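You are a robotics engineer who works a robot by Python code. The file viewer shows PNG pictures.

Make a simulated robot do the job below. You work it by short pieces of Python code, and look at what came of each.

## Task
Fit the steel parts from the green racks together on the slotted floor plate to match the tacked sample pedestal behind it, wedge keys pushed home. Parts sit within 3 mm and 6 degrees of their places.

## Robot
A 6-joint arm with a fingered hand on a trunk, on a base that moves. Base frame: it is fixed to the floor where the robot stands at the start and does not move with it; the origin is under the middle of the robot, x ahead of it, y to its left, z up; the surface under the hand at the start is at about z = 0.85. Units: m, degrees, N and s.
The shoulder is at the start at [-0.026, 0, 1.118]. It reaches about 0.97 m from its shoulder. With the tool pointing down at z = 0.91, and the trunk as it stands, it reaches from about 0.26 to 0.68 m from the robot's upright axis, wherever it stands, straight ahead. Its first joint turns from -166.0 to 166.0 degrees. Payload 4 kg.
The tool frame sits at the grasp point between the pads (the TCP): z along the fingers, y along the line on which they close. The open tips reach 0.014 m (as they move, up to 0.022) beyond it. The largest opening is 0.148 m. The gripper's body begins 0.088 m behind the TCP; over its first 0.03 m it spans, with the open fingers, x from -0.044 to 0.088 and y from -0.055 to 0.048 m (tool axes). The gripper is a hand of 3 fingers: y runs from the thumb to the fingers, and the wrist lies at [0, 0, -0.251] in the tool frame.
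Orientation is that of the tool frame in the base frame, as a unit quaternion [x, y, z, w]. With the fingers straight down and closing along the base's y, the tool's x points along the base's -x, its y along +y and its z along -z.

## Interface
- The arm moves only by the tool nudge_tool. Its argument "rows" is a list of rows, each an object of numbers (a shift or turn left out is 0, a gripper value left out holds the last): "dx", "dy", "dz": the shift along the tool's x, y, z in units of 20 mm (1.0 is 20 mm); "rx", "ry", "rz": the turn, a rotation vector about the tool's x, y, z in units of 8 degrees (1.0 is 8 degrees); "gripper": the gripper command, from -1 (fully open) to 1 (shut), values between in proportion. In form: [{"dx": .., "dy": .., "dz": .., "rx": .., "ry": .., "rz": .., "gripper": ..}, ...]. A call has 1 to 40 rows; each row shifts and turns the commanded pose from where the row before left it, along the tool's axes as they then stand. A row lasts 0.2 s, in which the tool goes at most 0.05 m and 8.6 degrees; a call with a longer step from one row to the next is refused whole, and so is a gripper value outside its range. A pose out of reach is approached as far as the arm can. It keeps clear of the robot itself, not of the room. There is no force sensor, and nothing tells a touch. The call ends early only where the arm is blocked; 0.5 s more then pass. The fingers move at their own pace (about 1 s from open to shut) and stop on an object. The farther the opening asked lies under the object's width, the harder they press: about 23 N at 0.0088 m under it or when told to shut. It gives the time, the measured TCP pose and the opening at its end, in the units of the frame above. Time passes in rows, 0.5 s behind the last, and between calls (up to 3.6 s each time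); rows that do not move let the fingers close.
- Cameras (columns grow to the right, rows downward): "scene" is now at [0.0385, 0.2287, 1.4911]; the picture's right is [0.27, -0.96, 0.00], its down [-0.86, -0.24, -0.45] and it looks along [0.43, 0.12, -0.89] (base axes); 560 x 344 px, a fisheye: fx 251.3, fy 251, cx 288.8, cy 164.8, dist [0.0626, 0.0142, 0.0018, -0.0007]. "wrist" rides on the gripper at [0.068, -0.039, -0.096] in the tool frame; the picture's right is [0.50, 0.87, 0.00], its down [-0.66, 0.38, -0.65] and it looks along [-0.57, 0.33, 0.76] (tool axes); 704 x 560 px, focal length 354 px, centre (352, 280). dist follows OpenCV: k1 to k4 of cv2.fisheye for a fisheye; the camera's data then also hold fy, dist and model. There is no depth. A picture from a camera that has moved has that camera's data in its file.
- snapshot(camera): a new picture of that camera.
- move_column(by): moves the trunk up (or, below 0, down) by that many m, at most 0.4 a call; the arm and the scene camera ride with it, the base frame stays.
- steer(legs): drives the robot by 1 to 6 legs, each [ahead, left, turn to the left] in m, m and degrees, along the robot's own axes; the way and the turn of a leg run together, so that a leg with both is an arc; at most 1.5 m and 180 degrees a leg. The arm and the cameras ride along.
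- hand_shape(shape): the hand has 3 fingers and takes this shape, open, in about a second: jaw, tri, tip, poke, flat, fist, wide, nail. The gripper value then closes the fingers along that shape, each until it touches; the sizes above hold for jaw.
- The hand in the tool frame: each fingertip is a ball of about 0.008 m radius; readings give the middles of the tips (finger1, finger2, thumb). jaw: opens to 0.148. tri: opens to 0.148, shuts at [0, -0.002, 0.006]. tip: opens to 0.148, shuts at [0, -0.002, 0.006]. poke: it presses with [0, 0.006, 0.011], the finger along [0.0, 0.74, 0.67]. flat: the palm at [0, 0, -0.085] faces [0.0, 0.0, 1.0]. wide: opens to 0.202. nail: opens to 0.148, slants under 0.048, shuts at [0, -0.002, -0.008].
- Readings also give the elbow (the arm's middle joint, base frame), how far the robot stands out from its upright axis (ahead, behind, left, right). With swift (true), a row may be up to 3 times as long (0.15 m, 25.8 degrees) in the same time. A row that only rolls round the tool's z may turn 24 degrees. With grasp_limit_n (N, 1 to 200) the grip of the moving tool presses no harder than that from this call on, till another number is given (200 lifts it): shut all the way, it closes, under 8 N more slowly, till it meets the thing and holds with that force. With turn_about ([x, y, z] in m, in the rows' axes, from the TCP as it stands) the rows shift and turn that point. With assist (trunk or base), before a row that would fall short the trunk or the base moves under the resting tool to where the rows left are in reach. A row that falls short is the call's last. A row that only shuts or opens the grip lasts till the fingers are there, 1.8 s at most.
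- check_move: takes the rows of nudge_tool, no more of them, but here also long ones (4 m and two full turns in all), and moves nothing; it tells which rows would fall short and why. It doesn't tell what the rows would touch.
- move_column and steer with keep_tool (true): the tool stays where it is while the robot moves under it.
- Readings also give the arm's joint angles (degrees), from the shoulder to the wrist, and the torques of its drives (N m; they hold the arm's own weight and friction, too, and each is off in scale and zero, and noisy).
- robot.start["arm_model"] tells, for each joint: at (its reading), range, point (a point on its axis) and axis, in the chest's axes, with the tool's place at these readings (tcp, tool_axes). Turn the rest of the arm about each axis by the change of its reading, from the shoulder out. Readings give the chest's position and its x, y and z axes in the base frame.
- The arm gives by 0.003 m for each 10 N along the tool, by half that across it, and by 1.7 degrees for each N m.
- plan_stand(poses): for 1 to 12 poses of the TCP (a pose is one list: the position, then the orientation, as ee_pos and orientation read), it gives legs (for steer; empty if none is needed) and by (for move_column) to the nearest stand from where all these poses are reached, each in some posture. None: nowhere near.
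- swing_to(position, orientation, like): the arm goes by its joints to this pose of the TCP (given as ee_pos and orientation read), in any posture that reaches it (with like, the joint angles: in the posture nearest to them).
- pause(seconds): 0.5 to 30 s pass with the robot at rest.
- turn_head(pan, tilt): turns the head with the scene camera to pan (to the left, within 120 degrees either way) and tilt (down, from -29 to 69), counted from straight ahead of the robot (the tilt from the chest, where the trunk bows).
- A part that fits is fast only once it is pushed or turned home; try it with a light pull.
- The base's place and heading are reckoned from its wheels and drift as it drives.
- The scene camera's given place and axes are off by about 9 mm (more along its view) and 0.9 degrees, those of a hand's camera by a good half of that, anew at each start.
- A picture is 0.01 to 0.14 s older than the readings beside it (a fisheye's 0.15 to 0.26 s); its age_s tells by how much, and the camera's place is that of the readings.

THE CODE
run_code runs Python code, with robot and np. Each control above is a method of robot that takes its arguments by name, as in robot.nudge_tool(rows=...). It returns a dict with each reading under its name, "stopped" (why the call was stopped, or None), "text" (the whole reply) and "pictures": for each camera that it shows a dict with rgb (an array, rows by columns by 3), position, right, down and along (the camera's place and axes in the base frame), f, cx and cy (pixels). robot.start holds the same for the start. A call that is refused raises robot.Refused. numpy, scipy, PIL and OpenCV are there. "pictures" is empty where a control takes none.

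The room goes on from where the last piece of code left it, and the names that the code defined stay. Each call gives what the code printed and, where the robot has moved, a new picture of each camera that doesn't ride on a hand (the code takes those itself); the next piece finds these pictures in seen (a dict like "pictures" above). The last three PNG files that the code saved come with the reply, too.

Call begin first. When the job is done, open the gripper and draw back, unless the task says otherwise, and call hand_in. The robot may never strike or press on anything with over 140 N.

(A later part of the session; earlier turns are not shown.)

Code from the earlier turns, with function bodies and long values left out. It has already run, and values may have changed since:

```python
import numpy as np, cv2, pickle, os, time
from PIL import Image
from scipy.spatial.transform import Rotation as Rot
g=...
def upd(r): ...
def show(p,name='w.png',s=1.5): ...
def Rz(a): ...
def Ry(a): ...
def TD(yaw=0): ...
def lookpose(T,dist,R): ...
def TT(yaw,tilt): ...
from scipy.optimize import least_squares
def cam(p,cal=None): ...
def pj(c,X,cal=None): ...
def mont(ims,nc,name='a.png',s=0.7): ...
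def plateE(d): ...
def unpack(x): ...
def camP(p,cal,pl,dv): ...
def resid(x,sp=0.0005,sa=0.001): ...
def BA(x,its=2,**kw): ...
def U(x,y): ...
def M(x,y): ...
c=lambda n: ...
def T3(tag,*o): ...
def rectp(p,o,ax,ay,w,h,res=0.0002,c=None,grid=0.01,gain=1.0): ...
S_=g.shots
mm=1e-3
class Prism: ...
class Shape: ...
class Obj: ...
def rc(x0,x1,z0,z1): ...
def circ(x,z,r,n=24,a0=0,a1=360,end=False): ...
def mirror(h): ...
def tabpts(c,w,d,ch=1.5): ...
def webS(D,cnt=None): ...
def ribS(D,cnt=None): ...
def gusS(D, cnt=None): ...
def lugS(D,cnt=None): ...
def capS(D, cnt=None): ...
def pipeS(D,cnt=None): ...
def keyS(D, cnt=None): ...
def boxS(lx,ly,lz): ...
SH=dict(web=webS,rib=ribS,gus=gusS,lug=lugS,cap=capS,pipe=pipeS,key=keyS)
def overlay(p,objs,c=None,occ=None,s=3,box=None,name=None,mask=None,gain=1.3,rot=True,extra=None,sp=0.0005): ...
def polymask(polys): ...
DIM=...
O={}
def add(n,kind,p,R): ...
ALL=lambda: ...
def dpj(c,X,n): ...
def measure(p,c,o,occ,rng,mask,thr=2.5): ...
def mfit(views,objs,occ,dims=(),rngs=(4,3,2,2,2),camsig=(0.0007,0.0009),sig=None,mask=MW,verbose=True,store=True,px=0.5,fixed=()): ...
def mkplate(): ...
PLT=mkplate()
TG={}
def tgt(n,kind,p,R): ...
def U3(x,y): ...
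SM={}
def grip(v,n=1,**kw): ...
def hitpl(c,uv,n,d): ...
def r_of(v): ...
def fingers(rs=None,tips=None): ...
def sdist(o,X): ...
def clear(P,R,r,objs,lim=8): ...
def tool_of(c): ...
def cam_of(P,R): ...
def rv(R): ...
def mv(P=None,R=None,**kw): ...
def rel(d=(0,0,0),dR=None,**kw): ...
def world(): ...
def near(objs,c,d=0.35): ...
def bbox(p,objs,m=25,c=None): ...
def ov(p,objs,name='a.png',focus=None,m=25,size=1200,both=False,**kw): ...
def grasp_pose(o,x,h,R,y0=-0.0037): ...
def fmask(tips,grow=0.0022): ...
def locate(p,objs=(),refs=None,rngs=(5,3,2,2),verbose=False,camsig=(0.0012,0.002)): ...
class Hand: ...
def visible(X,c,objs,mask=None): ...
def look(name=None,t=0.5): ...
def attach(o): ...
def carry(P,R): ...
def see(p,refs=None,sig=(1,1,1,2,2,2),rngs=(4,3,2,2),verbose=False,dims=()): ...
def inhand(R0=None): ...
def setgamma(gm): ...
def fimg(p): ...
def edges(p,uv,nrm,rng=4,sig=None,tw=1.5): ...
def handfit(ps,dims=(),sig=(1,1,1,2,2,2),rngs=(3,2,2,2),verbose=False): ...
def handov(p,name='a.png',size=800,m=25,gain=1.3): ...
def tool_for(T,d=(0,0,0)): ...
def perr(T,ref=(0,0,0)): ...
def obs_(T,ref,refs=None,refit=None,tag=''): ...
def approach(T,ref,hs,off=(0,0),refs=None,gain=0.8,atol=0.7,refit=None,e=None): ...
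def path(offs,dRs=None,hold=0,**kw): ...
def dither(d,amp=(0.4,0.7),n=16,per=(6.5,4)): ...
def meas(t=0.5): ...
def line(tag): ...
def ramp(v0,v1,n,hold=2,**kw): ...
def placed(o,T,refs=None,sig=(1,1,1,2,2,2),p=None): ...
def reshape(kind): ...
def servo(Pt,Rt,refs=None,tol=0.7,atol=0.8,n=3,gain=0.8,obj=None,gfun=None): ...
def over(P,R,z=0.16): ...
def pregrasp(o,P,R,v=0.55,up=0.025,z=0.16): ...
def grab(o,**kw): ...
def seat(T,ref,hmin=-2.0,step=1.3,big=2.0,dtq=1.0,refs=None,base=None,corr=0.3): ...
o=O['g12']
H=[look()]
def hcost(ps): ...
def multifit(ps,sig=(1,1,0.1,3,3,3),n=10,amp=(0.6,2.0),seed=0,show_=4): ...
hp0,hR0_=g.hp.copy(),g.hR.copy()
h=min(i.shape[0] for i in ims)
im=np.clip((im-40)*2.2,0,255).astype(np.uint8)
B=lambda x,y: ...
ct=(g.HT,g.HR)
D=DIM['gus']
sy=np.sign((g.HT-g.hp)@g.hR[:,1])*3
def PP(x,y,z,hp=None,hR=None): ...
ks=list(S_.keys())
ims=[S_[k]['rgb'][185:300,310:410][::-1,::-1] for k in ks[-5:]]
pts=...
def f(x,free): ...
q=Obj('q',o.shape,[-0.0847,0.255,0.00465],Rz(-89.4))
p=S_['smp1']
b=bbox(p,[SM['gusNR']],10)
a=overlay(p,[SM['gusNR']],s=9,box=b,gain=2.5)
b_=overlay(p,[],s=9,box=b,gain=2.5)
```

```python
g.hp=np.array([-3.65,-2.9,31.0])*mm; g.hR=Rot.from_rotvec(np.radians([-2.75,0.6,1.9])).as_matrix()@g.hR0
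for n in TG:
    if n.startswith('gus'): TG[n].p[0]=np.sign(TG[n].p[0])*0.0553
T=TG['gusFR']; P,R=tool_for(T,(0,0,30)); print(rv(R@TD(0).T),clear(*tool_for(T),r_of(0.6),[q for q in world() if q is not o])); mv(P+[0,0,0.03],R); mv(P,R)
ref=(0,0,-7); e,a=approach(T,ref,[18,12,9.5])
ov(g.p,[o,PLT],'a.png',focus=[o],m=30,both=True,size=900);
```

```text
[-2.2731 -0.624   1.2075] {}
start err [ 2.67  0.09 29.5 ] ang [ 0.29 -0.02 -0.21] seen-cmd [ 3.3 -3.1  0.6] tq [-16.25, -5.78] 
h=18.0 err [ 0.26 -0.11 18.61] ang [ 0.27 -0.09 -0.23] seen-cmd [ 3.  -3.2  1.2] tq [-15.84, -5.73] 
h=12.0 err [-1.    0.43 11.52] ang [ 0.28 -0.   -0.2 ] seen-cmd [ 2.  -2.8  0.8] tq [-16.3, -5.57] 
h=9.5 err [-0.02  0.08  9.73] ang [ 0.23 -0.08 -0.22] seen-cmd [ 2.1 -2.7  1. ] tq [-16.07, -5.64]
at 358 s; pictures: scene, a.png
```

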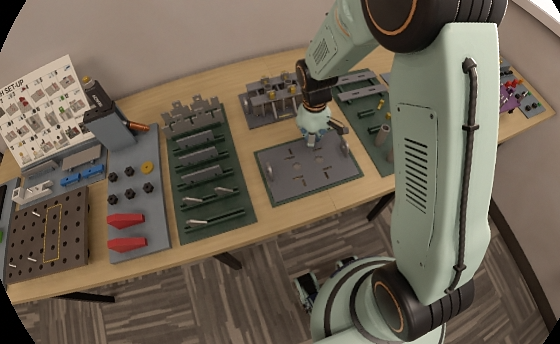

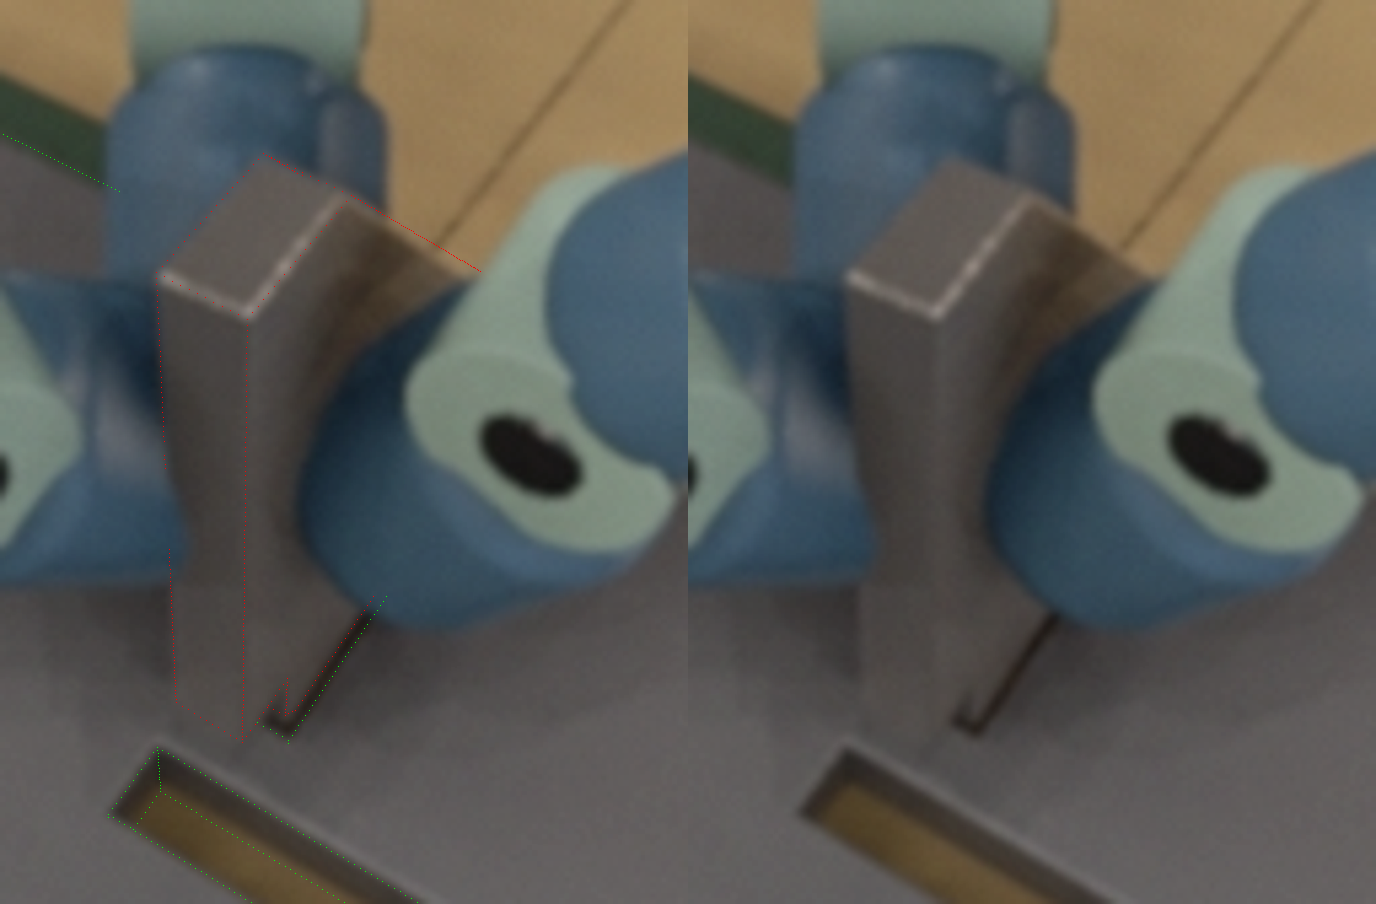

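```python
e=seat(T,ref)
ov(g.p,[o,PLT],'a.png',focus=[o],m=30,both=True,size=700);
```

```text
seat 7.7 err [0.09 0.07 7.71] ang [ 0.28 -0.02 -0.21] seen-cmd [ 2.2 -2.7  1. ] tq [-16.2, -5.43] 
seat 5.7 err [0.14 0.06 6.72] ang [ 0.33 -0.07 -0.21] seen-cmd [ 2.3 -2.8  2. ] tq [-15.66, -5.2] 
seat 3.7 err [0.6  0.08 6.27] ang [ 0.3  -0.12 -0.2 ] seen-cmd [ 2.7 -2.7  3.5] tq [-13.52, -4.08] 
contact at 6.27
at 361 s; pictures: scene, a.png
```

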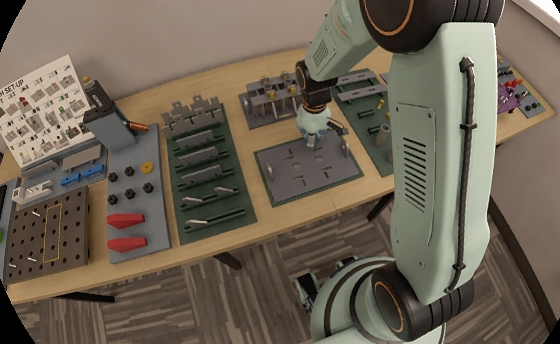

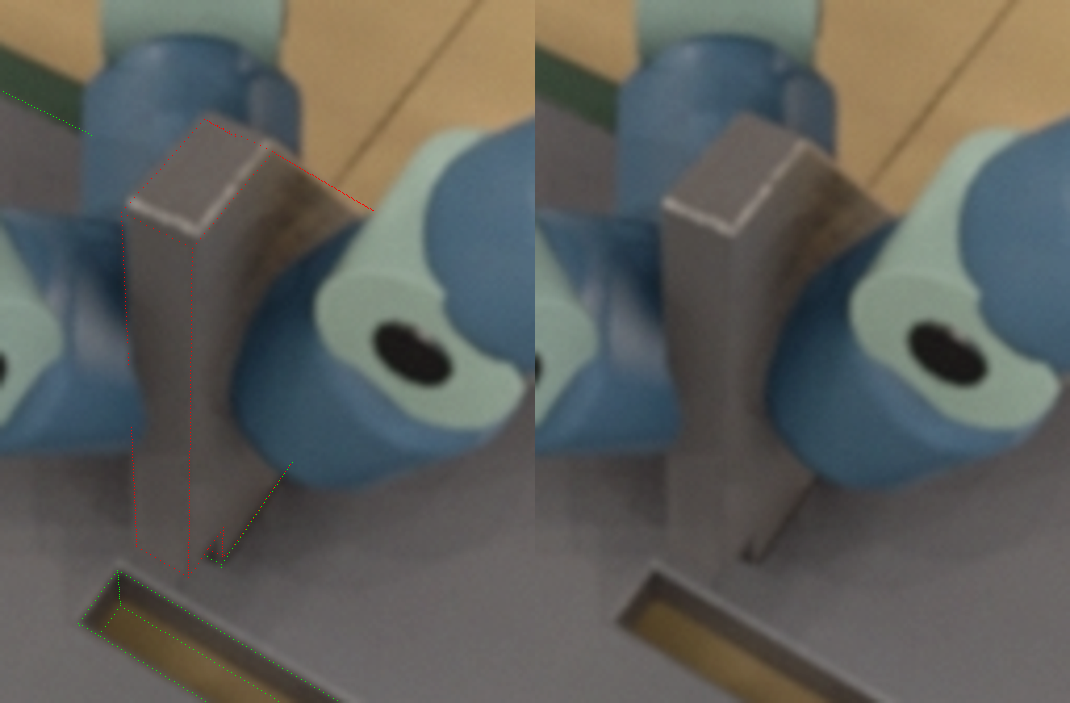

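```python
pc=g.p
rel([0,0,0.0035],step=0.002); e,a=obs_(T,ref)
def zoom(p,X,w=22,s=14,c=None,gain=None):
    uv=pj(c or cam(p),X)[0]; x0,y0=int(uv[0])-w,int(uv[1])-w; im=p['rgb'][max(y0,0):y0+2*w,max(x0,0):x0+2*w].astype(float)
    lo,hi=np.percentile(im,[0.5,99.5]); im=np.clip((im-lo)/(hi-lo)*255,0,255).astype(np.uint8)
    return np.array(Image.fromarray(im).resize((2*w*s,2*w*s),Image.BICUBIC))[::-1,::-1]
ks=list(S_.keys())
X=np.array([0.047,-0.038,0])
mont([zoom(S_[k],X,20,11) for k in ks[-6:]],3,'a.png',1)
```

```text
err [0.55 0.12 7.12] ang [ 0.34 -0.06 -0.2 ] seen-cmd [ 2.7 -2.7  0.9] tq [-16.1, -5.56]
at 362 s; pictures: scene, a.png
```

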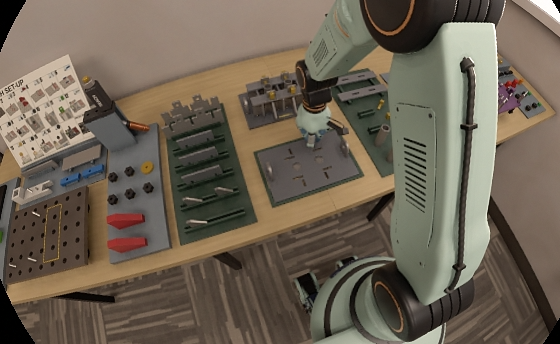

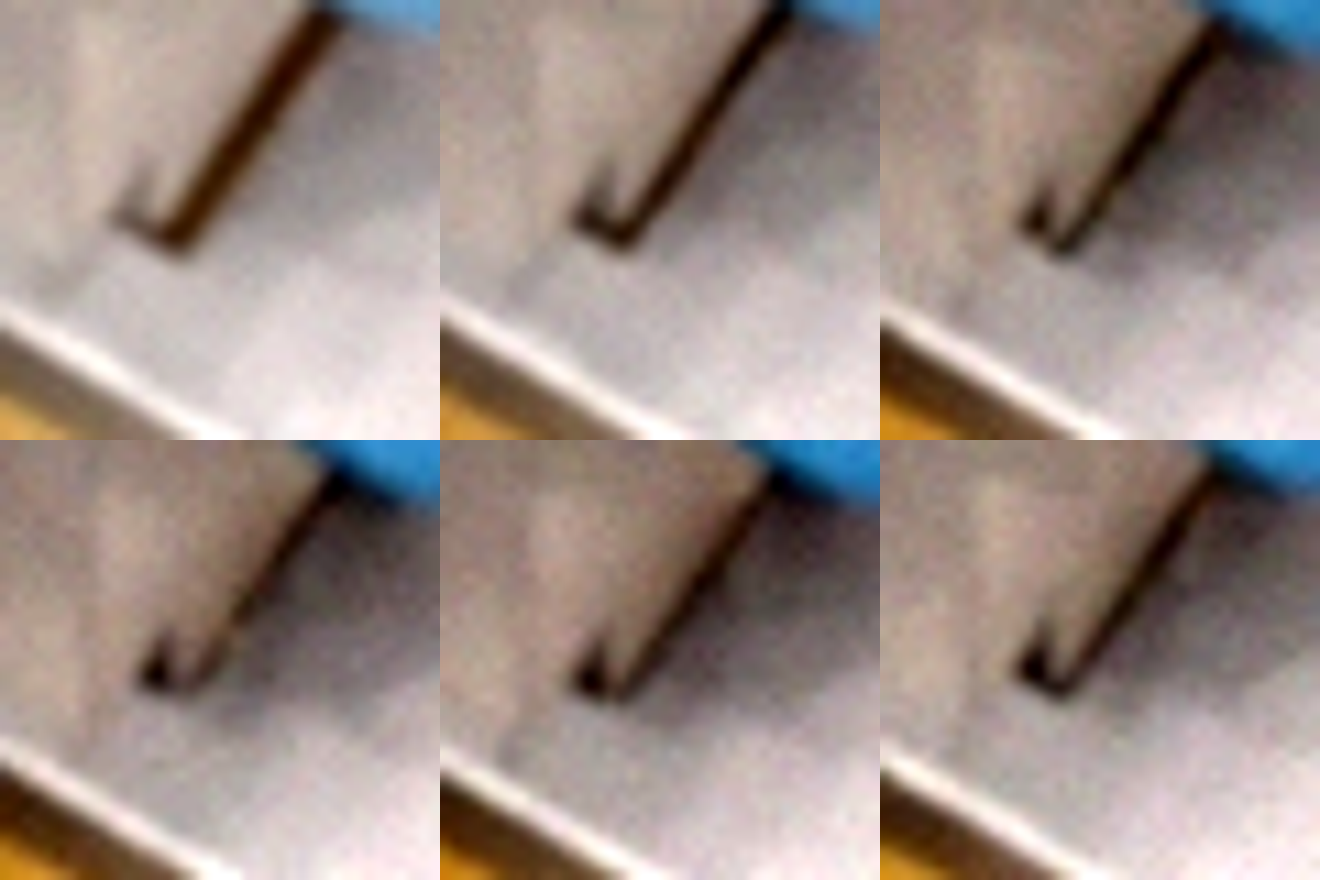

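```python
base=-16.1
rel([0.0004,-0.0006,-0.0005]); e,a=obs_(T,ref)
for k in range(2):
    rel([0,0,-0.0013],step=0.001); e,a=obs_(T,ref)
    if g.last['joint torques'][1]>base+1: break
ks=list(S_.keys()); mont([zoom(S_[k],X,20,11) for k in ks[-3:]],3,'a.png',1)
```

```text
err [ 0.24 -0.84  6.9 ] ang [ 0.3   0.   -0.21] seen-cmd [ 2.1 -3.   1.2] tq [-16.07, -5.6] 
 err [ 0.5  -0.7   6.26] ang [ 0.25 -0.08 -0.2 ] seen-cmd [ 2.3 -2.9  1.8] tq [-15.38, -4.8] 
 err [ 0.57 -0.69  6.17] ang [ 0.23 -0.1  -0.22] seen-cmd [ 2.3 -2.8  3. ] tq [-14.39, -4.16]
at 365 s; pictures: scene, a.png
```

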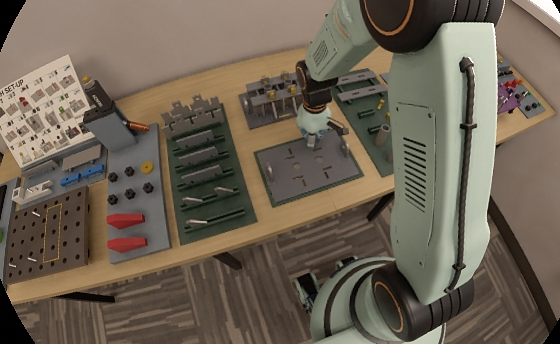

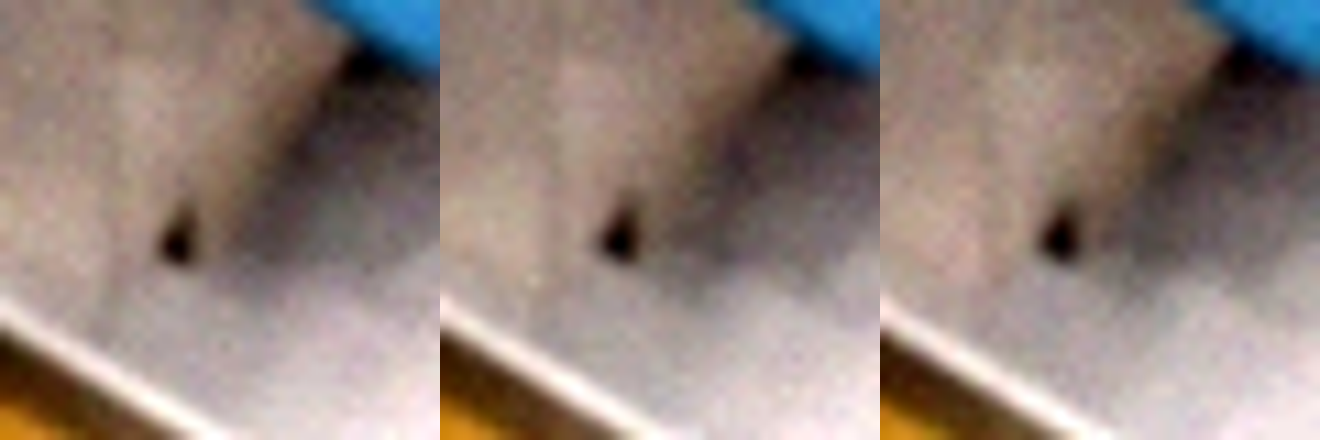

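```python
rel([0,0,0.003],step=0.002); rel([0.0008,0.0005,0]); e,a=obs_(T,ref,refit=(0.3,0.3,0.05,1,1,1))
for k in range(3):
    rel([0,0,-0.0013],step=0.001); e,a=obs_(T,ref)
    if g.last['joint torques'][1]>base+1: break
ks=list(S_.keys()); mont([zoom(S_[k],X,20,11) for k in ks[-4:]],4,'a.png',1)
```

```text
err [1.61 0.01 7.62] ang [ 0.38  0.12 -0.36] seen-cmd [ 2.6 -2.9  1.5] tq [-16.25, -5.72] in hand [-3.66 -2.71 31.  ] [-2.87  0.74  2.05] n41 r0.21 sd [0.24 0.16 0.05]
 err [1.73 0.08 6.28] ang [ 0.36  0.1  -0.39] seen-cmd [ 2.7 -2.8  1.4] tq [-16.19, -5.62] 
 err [1.79 0.3  4.16] ang [ 0.4   0.12 -0.33] seen-cmd [ 2.8 -2.6  0.6] tq [-16.37, -5.64] 
 err [ 0.97 -0.17  4.35] ang [ 0.35  0.11 -0.39] seen-cmd [ 2.  -3.   2.1] tq [-16.18, -5.33]
at 370 s; pictures: scene, a.png
```

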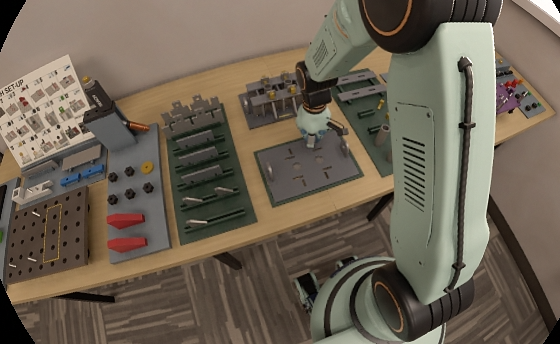

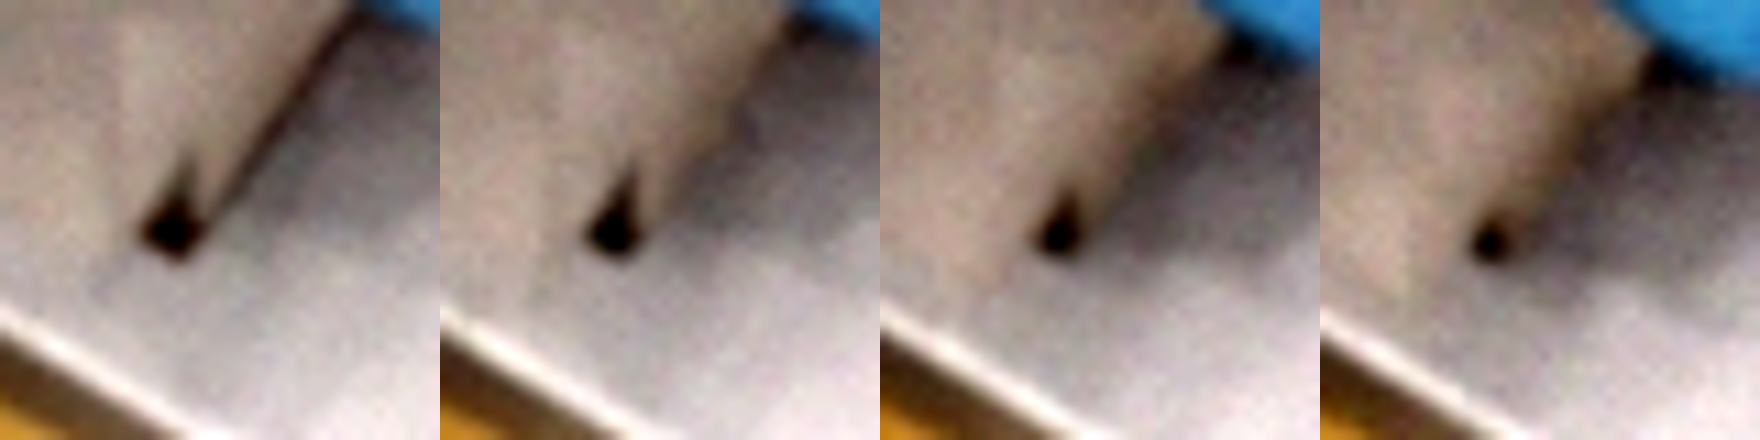

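```python
T.p[0]+=0.0013
e=seat(T,ref,base=-16.2)
if e[2]<1.0:
    rel([0,0,0.001]); r=grip(0.6,n=2); p=placed(o,T,sig=(1.5,1,0.05,1,1,2)); rel([0,0,0.035],step=0.008); p=placed(o,T,sig=(1.5,1,0.05,1,1,2))
ov(g.p,[o,PLT],'a.png',focus=[o],m=30,both=True,size=700);
```

```text
seat 2.4 err [-0.56 -0.26  2.85] ang [ 0.24  0.02 -0.37] seen-cmd [ 1.6 -3.1  2.6] tq [-16.36, -5.38] 
seat 1.1 err [-0.5  -0.19  1.41] ang [ 0.26  0.1  -0.37] seen-cmd [ 1.5 -3.1  2.5] tq [-16.5, -5.35] 
seat -0.2 err [-0.08  0.35 -0.52] ang [ 0.42  0.04 -0.36] seen-cmd [ 1.8 -2.7  1.8] tq [-16.01, -5.37] 
seat -1.5 err [-0.1   0.35 -0.82] ang [ 0.4   0.01 -0.37] seen-cmd [ 1.7 -2.6  2.8] tq [-15.02, -4.72] 
contact at -0.82
g12 -> gusFR off [-0.97 -0.11  0.  ] ang [ 0.47 -0.08  1.1 ] (67, 0.15575587745641495) sd [0.12 0.16 0.05]
g12 -> gusFR off [-0.99 -0.4   0.  ] ang [ 0.23 -0.1   1.23] (66, 0.16868177357079245) sd [0.21 0.17 0.05]
at 379 s; pictures: scene, a.png
```

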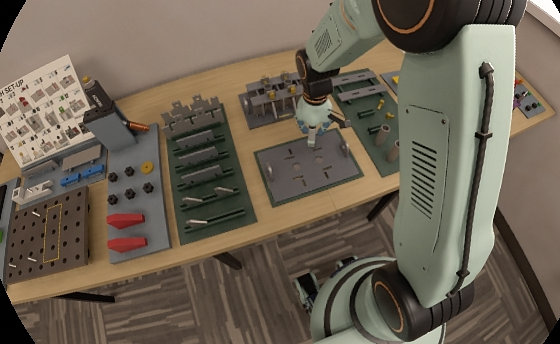

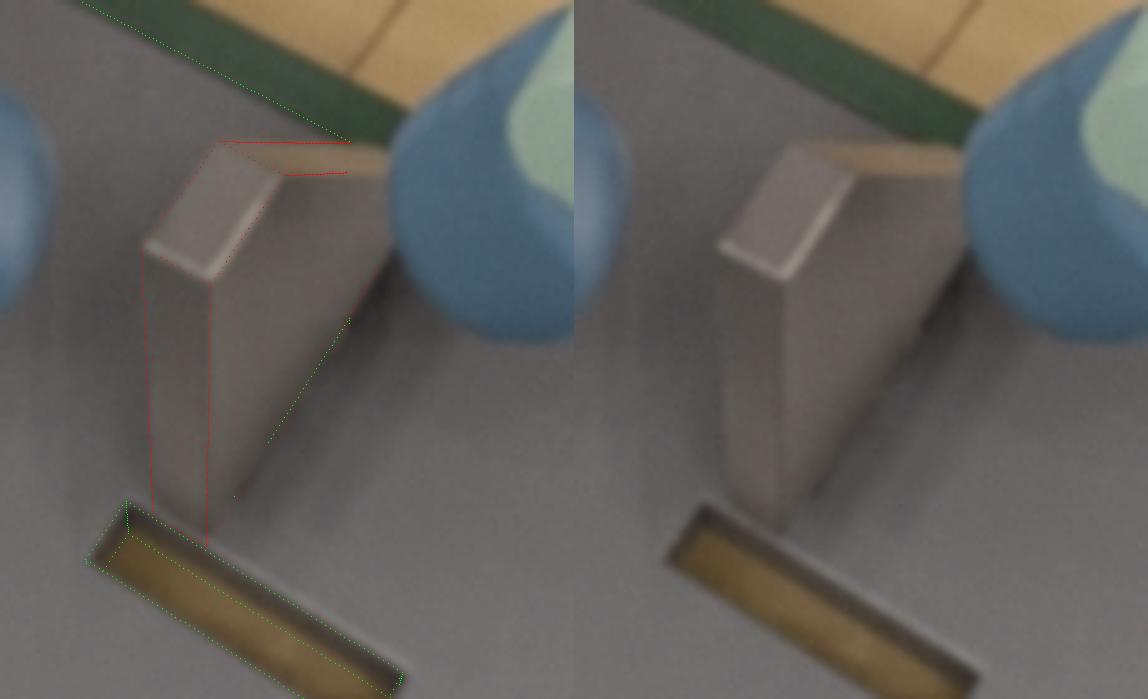

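```python
rel([0,0,0.04]); upd(robot.hand_shape(shape='wide')); g.grip=-1
GV=[]
for y,t,dd in ((45,-8,0.2),(-30,-5,0.2),(-100,-5,0.2)):
    P,R=lookpose([0.055,-0.035,0.02],dd,TT(y,t)); cl=clear(P,R,0.106,world(),15); print(P,cl)
    mv([P[0],P[1],0.12],R,astep=8)
    if not cl: mv(P,R)
    p=look(t=0.8); locate(p,[],[PLT]); GV.append(p); mv([P[0],P[1],0.12],R)
ims=[]
for p in GV:
    b=bbox(p,[o],8); s_=620/max(b[2]-b[0],b[3]-b[1]); im=np.vstack([overlay(p,[o],s=s_,box=b,gain=2.0,occ=[o,PLT]),overlay(p,[],s=s_,box=b,gain=2.0)]); ims.append(im)
h=max(i.shape[0] for i in ims); show(np.hstack([np.pad(i,((0,h-i.shape[0]),(0,0),(0,0))) for i in ims]),'a.png',1)
```

```text
[ 0.0376 -0.0924  0.0671] {}
[-0.0025 -0.033   0.0702] {}
[0.0372 0.0197 0.0702] {}
at 394 s; pictures: scene, a.png
```

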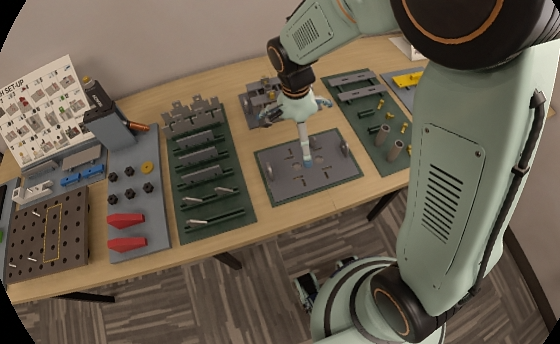

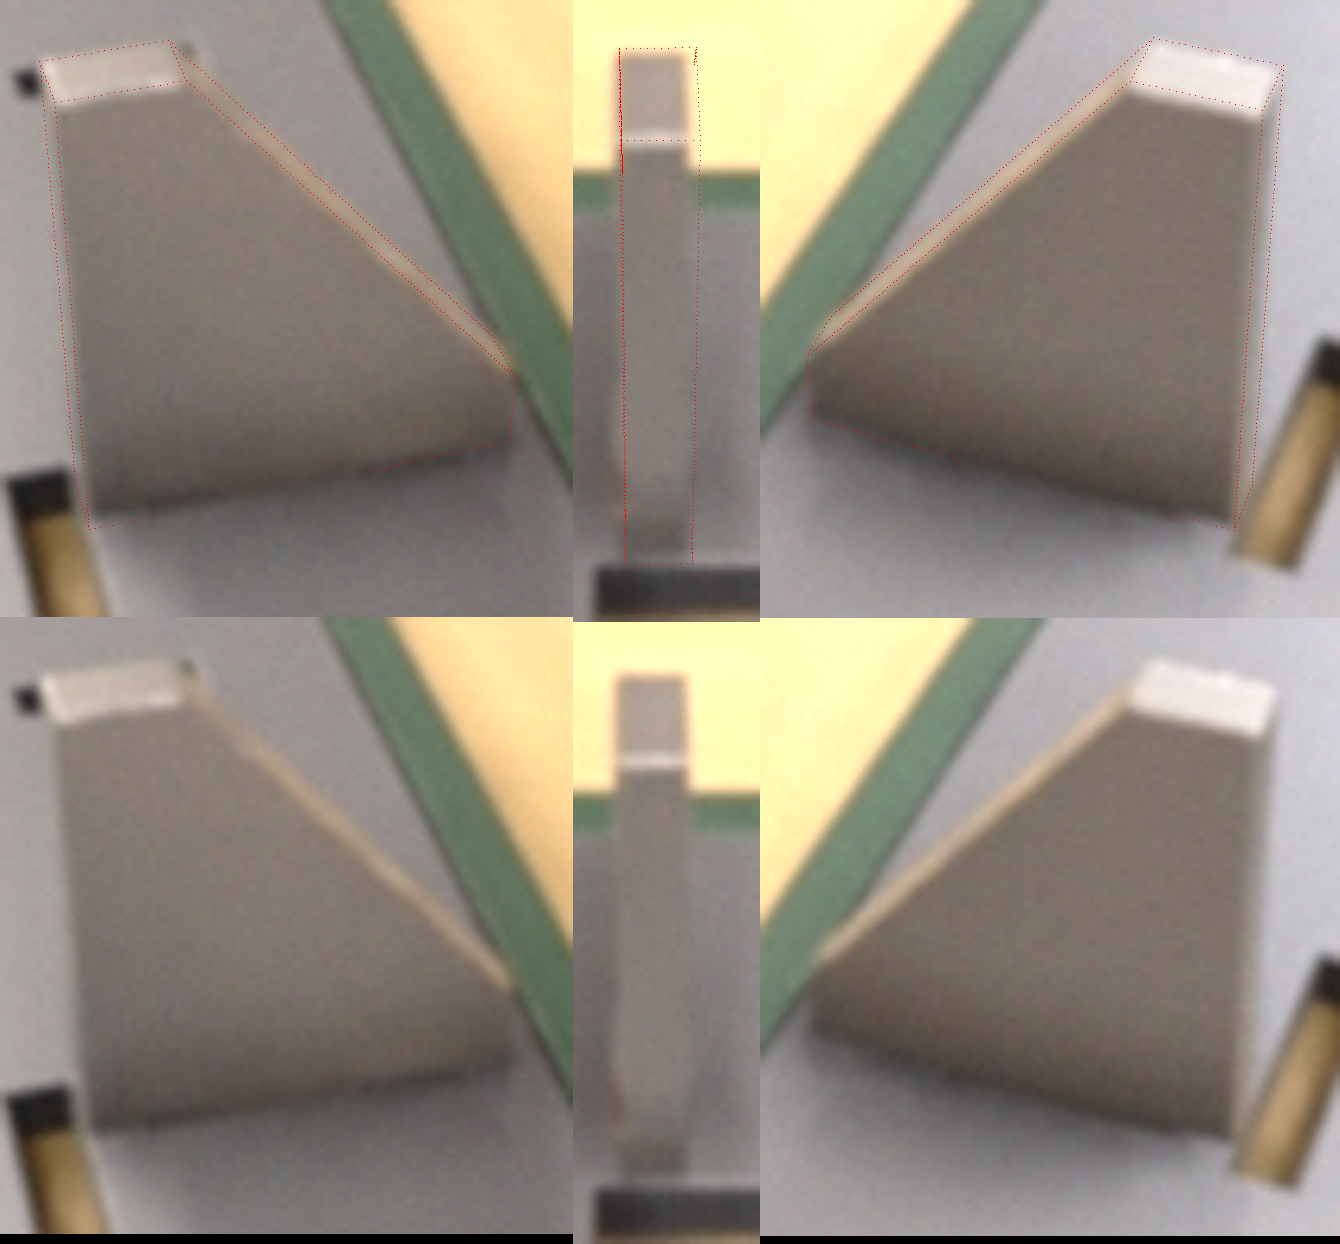

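```python
o.sig=(1,1,0.01,0.05,0.05,2)
o.R=Rz(0); o.p[2]=0
mfit(GV+[S_[k] for k in list(S_)[-5:-3]],[o],[o,PLT,O['lug1'],O['lug2']],fixed=[PLT],dims=[('gus',k) for k in ('x1','x2','H','h1','t')],rngs=(3,2,2,2))
keep=(o.p.copy(),o.R.copy())
g.held=o; hp0,hR0_=g.hp.copy(),g.hR.copy()
for dz in (-1.5,-0.7,0,0.7,1.5):
    g.hp=hp0+(hp0-g.HT)*(dz*mm/(hp0[2]-g.HT[2])); g.hR=hR0_.copy(); multifit(H[1:],n=5,amp=(0.3,1),show_=1)
    if dz==-0.7: handov(H[2],'a.png',800)
g.held=None; o.p,o.R=keep
```

```text
n 1216 med 0.26
g12 [ 55.7 -35.1   0. ] rot [ 0.  -0.   1.2] sd [0.08 0.07 0.01] [0.05 0.05 0.21] 363 0.28
gus.x1=26.04(0.35) gus.x2=-5.78(0.13) gus.H=49.84(0.14) gus.h1=8.37(0.48) gus.t=6.07(0.09)
74.2 in hand [-3.15 -3.15 29.51] [-2.9   0.23  1.45] n125 r0.29 sd [0.19 0.15 0.1 ]
75.8 in hand [-3.76 -2.95 30.3 ] [-2.83  0.23  2.04] n124 r0.24 sd [0.19 0.15 0.1 ]
72.4 in hand [-4.2  -2.77 30.98] [-2.73  0.33  2.49] n121 r0.24 sd [0.2  0.15 0.1 ]
68.3 in hand [-4.46 -2.55 31.68] [-2.59  0.56  2.41] n126 r0.31 sd [0.22 0.15 0.1 ]
67.7 in hand [-3.82 -2.14 32.51] [-2.2   1.39  0.09] n124 r0.31 sd [0.16 0.14 0.1 ]
at 394 s; pictures: a.png
```

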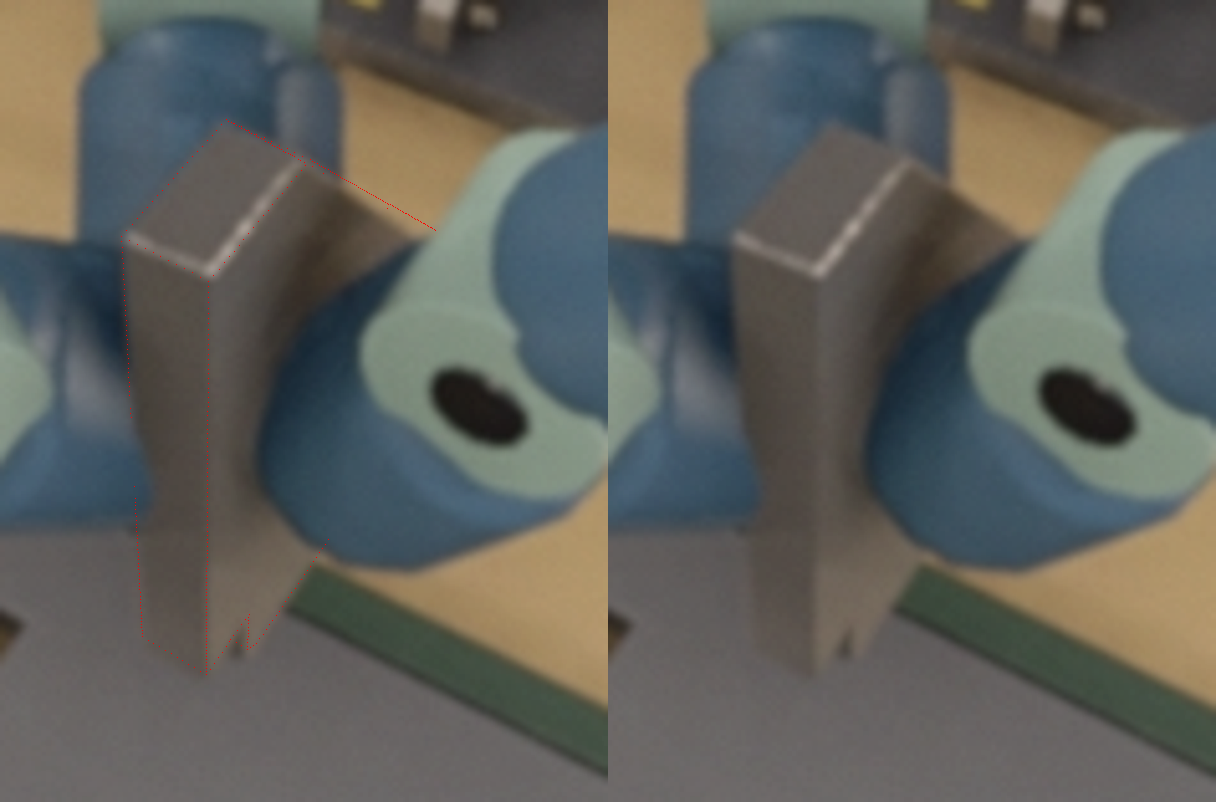

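```python
X=hitpl(ct,B(362,1040),np.array([0,0,1.]),0.0377); print('corner tool',X*1000,'local',(X-hp0)@hR0_*1000)
src=r'''
def tabpts(c,w,d,ch=0.3): return [(c-w/2,0),(c-w/2,-d+ch),(c-w/2+ch,-d),(c+w/2-ch,-d),(c+w/2,-d+ch),(c+w/2,0)]
def usefront(o,hp,hR):
    """drop the gusset's back slope edge when seen edge-on"""
    sh=o.shape; sy=np.sign((g.HT-hp)@hR[:,1]); sl=(abs(sh.T[:,0])>0.3)&(abs(sh.T[:,2])>0.3)
    o.use=~(sl&(sh.X[:,1]*sy<0))
def gusS(D,cnt=None):
    h=[(D['x0'],0)]+tabpts(0,D['bw'],D['bd'])+[(D['x1'],0),(D['x1'],D['h1']),(D['x2'],D['H']),(D['x0'],D['H'])]
    sh=Shape([Prism([h],D['t'])],cnt,sp=2.5)
    if cnt is None:
        d=sh.L[:,1]-sh.L[:,0]; ln=np.linalg.norm(d,axis=1); c=sh.cnt.copy()
        c[(abs(d[:,1])>0.004)]=5; c[(abs(d[:,0])>0.02)&(abs(d[:,2])>0.02)]=40; c[(ln>0.004)&(ln<0.009)&(abs(d[:,1])<1e-6)]=4
        sh=Shape([Prism([h],D['t'])],c)
    return sh
SH['gus']=gusS
'''
open('h19.py','w').write(src); exec(src)
DIM['gus'].update(bd=7.3,bw=21.8,t=5.9); reshape('gus')
g.held=o
for dz in (-1.5,-0.5,0.5,1.5):
    g.hp=hp0+(hp0-g.HT)*(dz*mm/(hp0[2]-g.HT[2]))+[0.0007,0,0]; g.hR=Ry(1)@hR0_; usefront(o,g.hp,g.hR); multifit(H[1:],n=5,amp=(0.3,1),show_=1); print('   corner local',np.round((X-g.hp)@g.hR*1000,2))
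    if dz==-0.5: handov(H[2],'a.png',800)
g.held=None; o.p,o.R=keep; del o.use
```

```text
corner tool [ 7.5716 -5.095  37.7   ] local [-11.0813  -2.9321  -6.7419]
111.1 in hand [-2.77 -3.23 29.49] [-2.73  0.52  0.81] n168 r0.22 sd [0.11 0.14 0.1 ]
   corner local [-10.26  -2.21  -8.23]
103.0 in hand [-3.19 -2.98 30.46] [-2.53  0.85  1.01] n180 r0.29 sd [0.11 0.14 0.1 ]
   corner local [-10.64  -2.44  -7.32]
90.4 in hand [-3.49 -2.59 31.49] [-2.3   1.17  0.45] n181 r0.43 sd [0.1  0.14 0.1 ]
   corner local [-10.94  -2.66  -6.36]
94.6 in hand [-3.86 -2.29 32.52] [-2.12  1.34  0.41] n175 r0.32 sd [0.1  0.14 0.1 ]
   corner local [-11.32  -2.9   -5.37]
at 394 s; pictures: a.png
```

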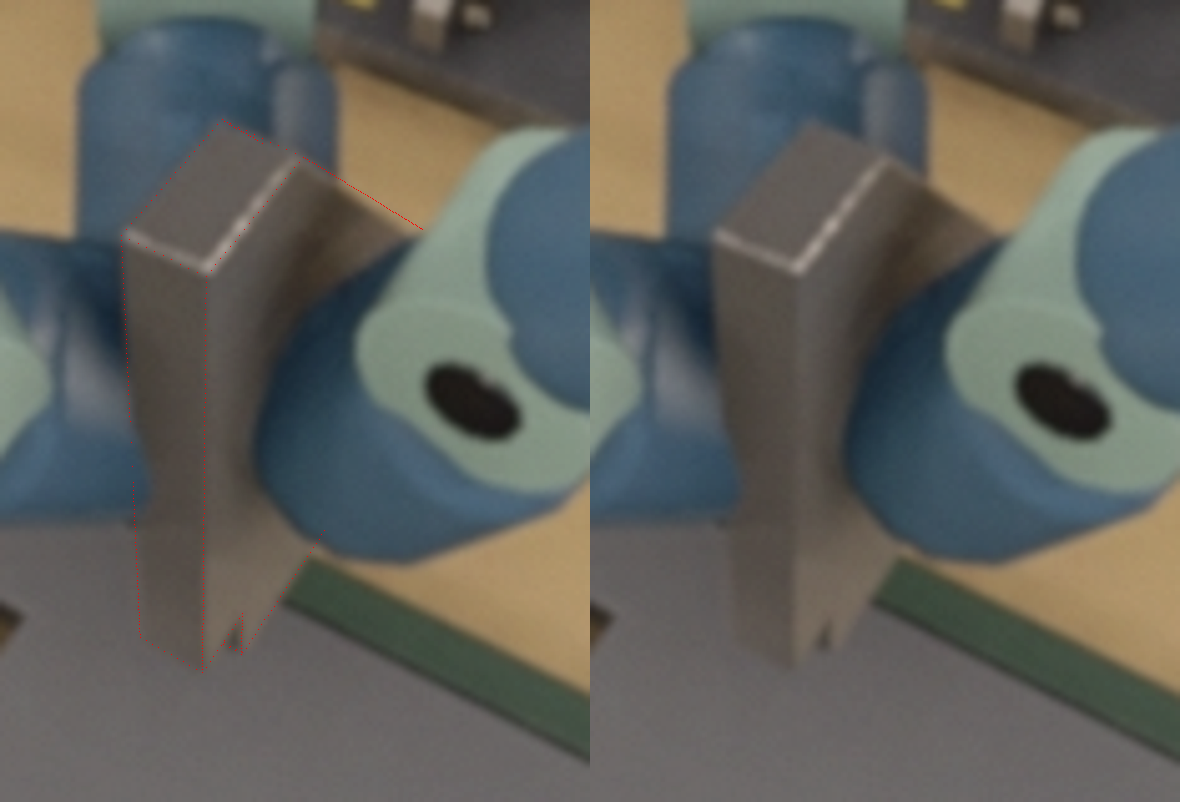

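```python
src=r'''
def hover(T,ref,h,off=(0,0),tol=(0.35,0.3),n=5,refs=None,e=None):
    for i in range(n):
        if e is not None and abs(e[0]-off[0])<tol[0] and abs(e[1]-off[1])<tol[1] and abs(e[2]-h)<1.0: break
        if e is None: e,a=obs_(T,ref,refs,tag='hover'); continue
        k=0.7 if max(abs(e[0]-off[0]),abs(e[1]-off[1]))<1 else 0.9
        rel(np.array([(off[0]-e[0])*k,(off[1]-e[1])*k,(h-e[2])*(0.9 if abs(h-e[2])>0.7 else 0)])*mm,step=0.004); e,a=obs_(T,ref,refs,tag='hover')
    return e
def enter(T,ref,hc,offs=((0,0),),refs=None,tol=(0.35,0.3),dtq=0.8,refit=(0.3,0.3,0.05,1,1,1),depth=2.0):
    e=perr(T,ref)[0]
    for off in offs:
        e=hover(T,ref,hc+1.3,off,tol,refs=refs,e=e); base=g.base=g.last['joint torques'][1]; h0=e[2]; dn=0
        while dn<h0-hc+depth+2:
            rel([0,0,-0.0013],step=0.001); dn+=1.3; e,a=obs_(T,ref,refs,tag=' down')
            if g.last['joint torques'][1]>base+dtq: break
            if e[2]<hc-depth: print('entered'); return True
        print('blocked at',np.round(e,2)); rel([0,0,(dn-0.3)*mm],step=0.002); e,a=obs_(T,ref,refs,refit=refit,tag='up')
    return False
'''
open('h20.py','w').write(src); exec(src)
for n in ('g11','g21','g22'): O[n].p[2]+=0.0005
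for n in TG:
    if n.startswith('gus'): TG[n].p[0]=np.sign(TG[n].p[0])*0.0559
upd(robot.hand_shape(shape='jaw')); grip(0.6)
def fetch_gus(name):
    global o,H
    over([0,0.18],TD(-90),0.14)
    o=O[name]; P,R=grasp_pose(o,-3,26,TD(-90),y0=-0.003)
    p=pregrasp(o,P,R,v=0.6,up=0.035,z=0.14)
    p=grab(o); usefront(o,g.hp,g.hR); rel([0,0,0.03],step=0.006); H=[look()]
    over([-0.02,0.16],TD(-90),0.13); mv([-0.02,0.17,0.11]); H.append(look())
    g.hR=Rot.from_rotvec(np.radians([-2,0.5,0.5])).as_matrix()@g.hR; g.hp[1]+=0.0006; g.hp[2]-=0.0002
    multifit(H,n=8,amp=(0.5,1.3),show_=3); handov(H[1],'b.png',700)
fetch_gus('g11')
T=TG['gusFL']; over([0.055,0.035],TD(0),0.13); H.append(look()); handfit(H[1:],sig=(1,1,0.05,2,2,2)); print(inhand())
P,R=tool_for(T,(0,0,30)); print(rv(R@TD(0).T),clear(*tool_for(T),r_of(0.6),[q for q in world() if q is not o])); mv(P+[0,0,0.03],R); mv(P,R)
ref=(0,0,-7); e,a=approach(T,ref,[18,12,9.5])
ov(g.p,[o,PLT],'a.png',focus=[o],m=30,both=True,size=800);
```

```text
clear {'g11': (np.float64(4.0), 'f2', 0)}
 servo 0 [-0.9 -0.  -0.8] [0.14 0.08 0.32] cam shift [-0.3 -0.6 -0.8]
 servo 1 [-0.9  0.   0.3] [0.11 0.14 0.32] cam shift [-0.7 -1.2 -0.5]
 servo 0 [-0.4 -0.3  1. ] [0.04 0.08 0.18] cam shift [-1.2 -0.1  0.1]
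 servo 1 [-0.4 -0.3 -0. ] [0.04 0.09 0.2 ] cam shift [-1.6 -0.1 -0.5]
grab w 0.0054 [[0.0059, 0.0041, 0.0047], [-0.0057, 0.0028, 0.0058], [0.0001, -0.0122, 0.0059]] hp before [-3.18 -3.23 32.02] [-3.31 -3.29 31.72]
113.2 in hand [-2.6  -3.28 31.48] [-1.31  1.95 -0.78] n182 r0.17 sd [0.09 0.12 0.1 ]
113.2 in hand [-2.6  -3.28 31.48] [-1.31  1.95 -0.79] n182 r0.17 sd [0.09 0.12 0.1 ]
113.0 in hand [-2.6  -3.26 31.48] [-1.31  1.94 -0.88] n184 r0.17 sd [0.09 0.12 0.1 ]
in hand [-2.68 -3.21 31.47] [-1.45  1.62 -0.56] n177 r0.30 sd [0.09 0.13 0.05]
[-1.7434 -1.9474 -0.5731] {}
start err [ 1.21 -0.62 31.64] ang [ 0.06 -0.11 -0.32] seen-cmd [ 1.8 -3.6  2.7] tq [-15.32, -6.09] 
h=18.0 err [ 0.52 -0.08 16.54] ang [ 0.03 -0.07 -0.38] seen-cmd [ 2.1 -3.6  1.3] tq [-16.02, -5.72] 
h=12.0 err [ 0.44 -0.12 12.01] ang [ 0.12 -0.05 -0.35] seen-cmd [ 2.4 -3.7  1.3] tq [-15.69, -5.35] 
h=9.5 err [-0.78  0.29 10.17] ang [ 0.04 -0.1  -0.36] seen-cmd [ 1.5 -3.4  1.9] tq [-16.1, -5.67]
at 425 s; pictures: scene, b.png, a.png
```

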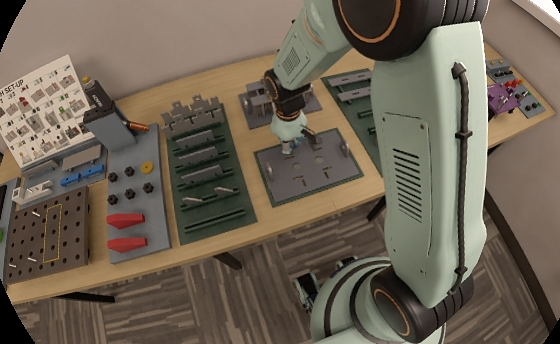

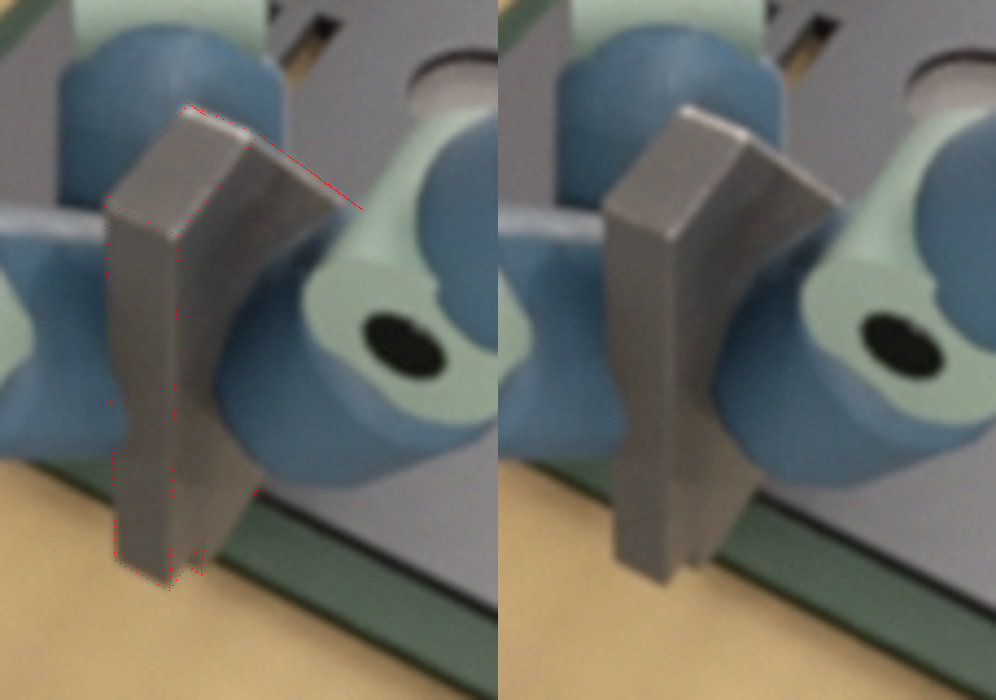

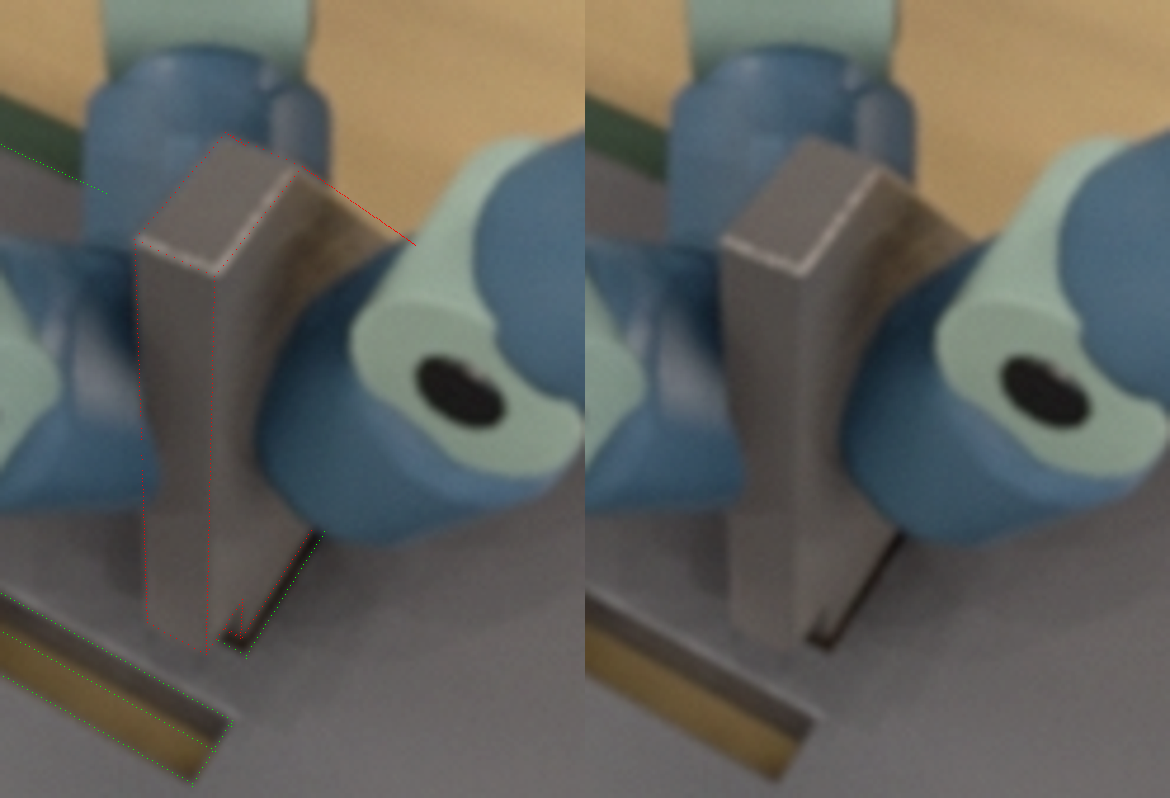

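```python
def finish_gus(T,sg):
    ok=enter(T,ref,7.0,offs=[(0.1*sg,0),(0.7*sg,0),(-0.5*sg,0)])
    if ok:
        e=seat(T,ref,base=g.base)
        if e[2]<1.0:
            rel([0,0,0.001]); r=grip(0.6,n=2); del o.use; rel([0,0,0.035],step=0.008); p=placed(o,T,sig=(1.5,1,0.05,0.3,0.3,2))
    ov(g.p,[o,PLT],'a.png',focus=[o],m=30,both=True,size=700)
finish_gus(T,1)
```

```text
hover err [0.   0.42 9.06] ang [ 0.03 -0.09 -0.35] seen-cmd [ 1.7 -3.   2.5] tq [-16.03, -5.52] 
hover err [0.2  0.57 7.49] ang [ 0.09 -0.   -0.34] seen-cmd [ 1.9 -2.6  1.6] tq [-16.1, -5.49] 
hover err [ 0.11 -0.45  7.75] ang [-0.03 -0.08 -0.38] seen-cmd [ 1.8 -3.2  1.2] tq [-16.03, -5.57] 
hover err [-0.96 -0.16  7.92] ang [ 0.17 -0.06 -0.33] seen-cmd [ 0.7 -3.3  1.3] tq [-15.96, -5.74] 
hover err [0.17 0.46 8.1 ] ang [ 0.08 -0.09 -0.33] seen-cmd [ 0.9 -2.8  1.5] tq [-16.11, -5.49] 
 down err [0.25 0.45 7.66] ang [ 0.08 -0.1  -0.32] seen-cmd [ 1.  -2.8  2.4] tq [-15.85, -5.82] 
 down err [0.78 0.49 5.39] ang [ 0.08 -0.03 -0.38] seen-cmd [ 1.6 -2.8  1.4] tq [-16.09, -5.32] 
 down err [0.75 0.49 5.41] ang [ 0.08 -0.03 -0.38] seen-cmd [ 1.5 -2.8  2.7] tq [-16.23, -5.55] 
 down err [1.2  0.36 3.32] ang [ 0.13 -0.07 -0.35] seen-cmd [ 2.  -2.9  1.9] tq [-15.86, -5.6] 
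entered
seat 1.5 err [0.33 0.24 2.41] ang [-0.11 -0.15 -0.42] seen-cmd [ 1.4 -2.8  2.8] tq [-16.13, -5.41] 
seat 0.2 err [0.43 0.38 0.81] ang [ 0.13 -0.07 -0.29] seen-cmd [ 1.6 -2.7  2.6] tq [-16.51, -5.32] 
seat -1.1 err [ 0.81  0.51 -0.45] ang [ 0.   -0.06 -0.38] seen-cmd [ 2.2 -2.4  2.6] tq [-15.3, -5.09] 
seat -2.4 err [0.42 0.38 0.07] ang [-0.   -0.1  -0.35] seen-cmd [ 2.  -2.4  4.4] tq [-13.68, -4.2] 
contact at 0.07
g11 -> gusFL off [ 0.2   0.28 -0.  ] ang [0.13 0.06 0.44] (122, 0.18043263087592365) sd [0.12 0.12 0.05]
at 442 s; pictures: scene, a.png
```

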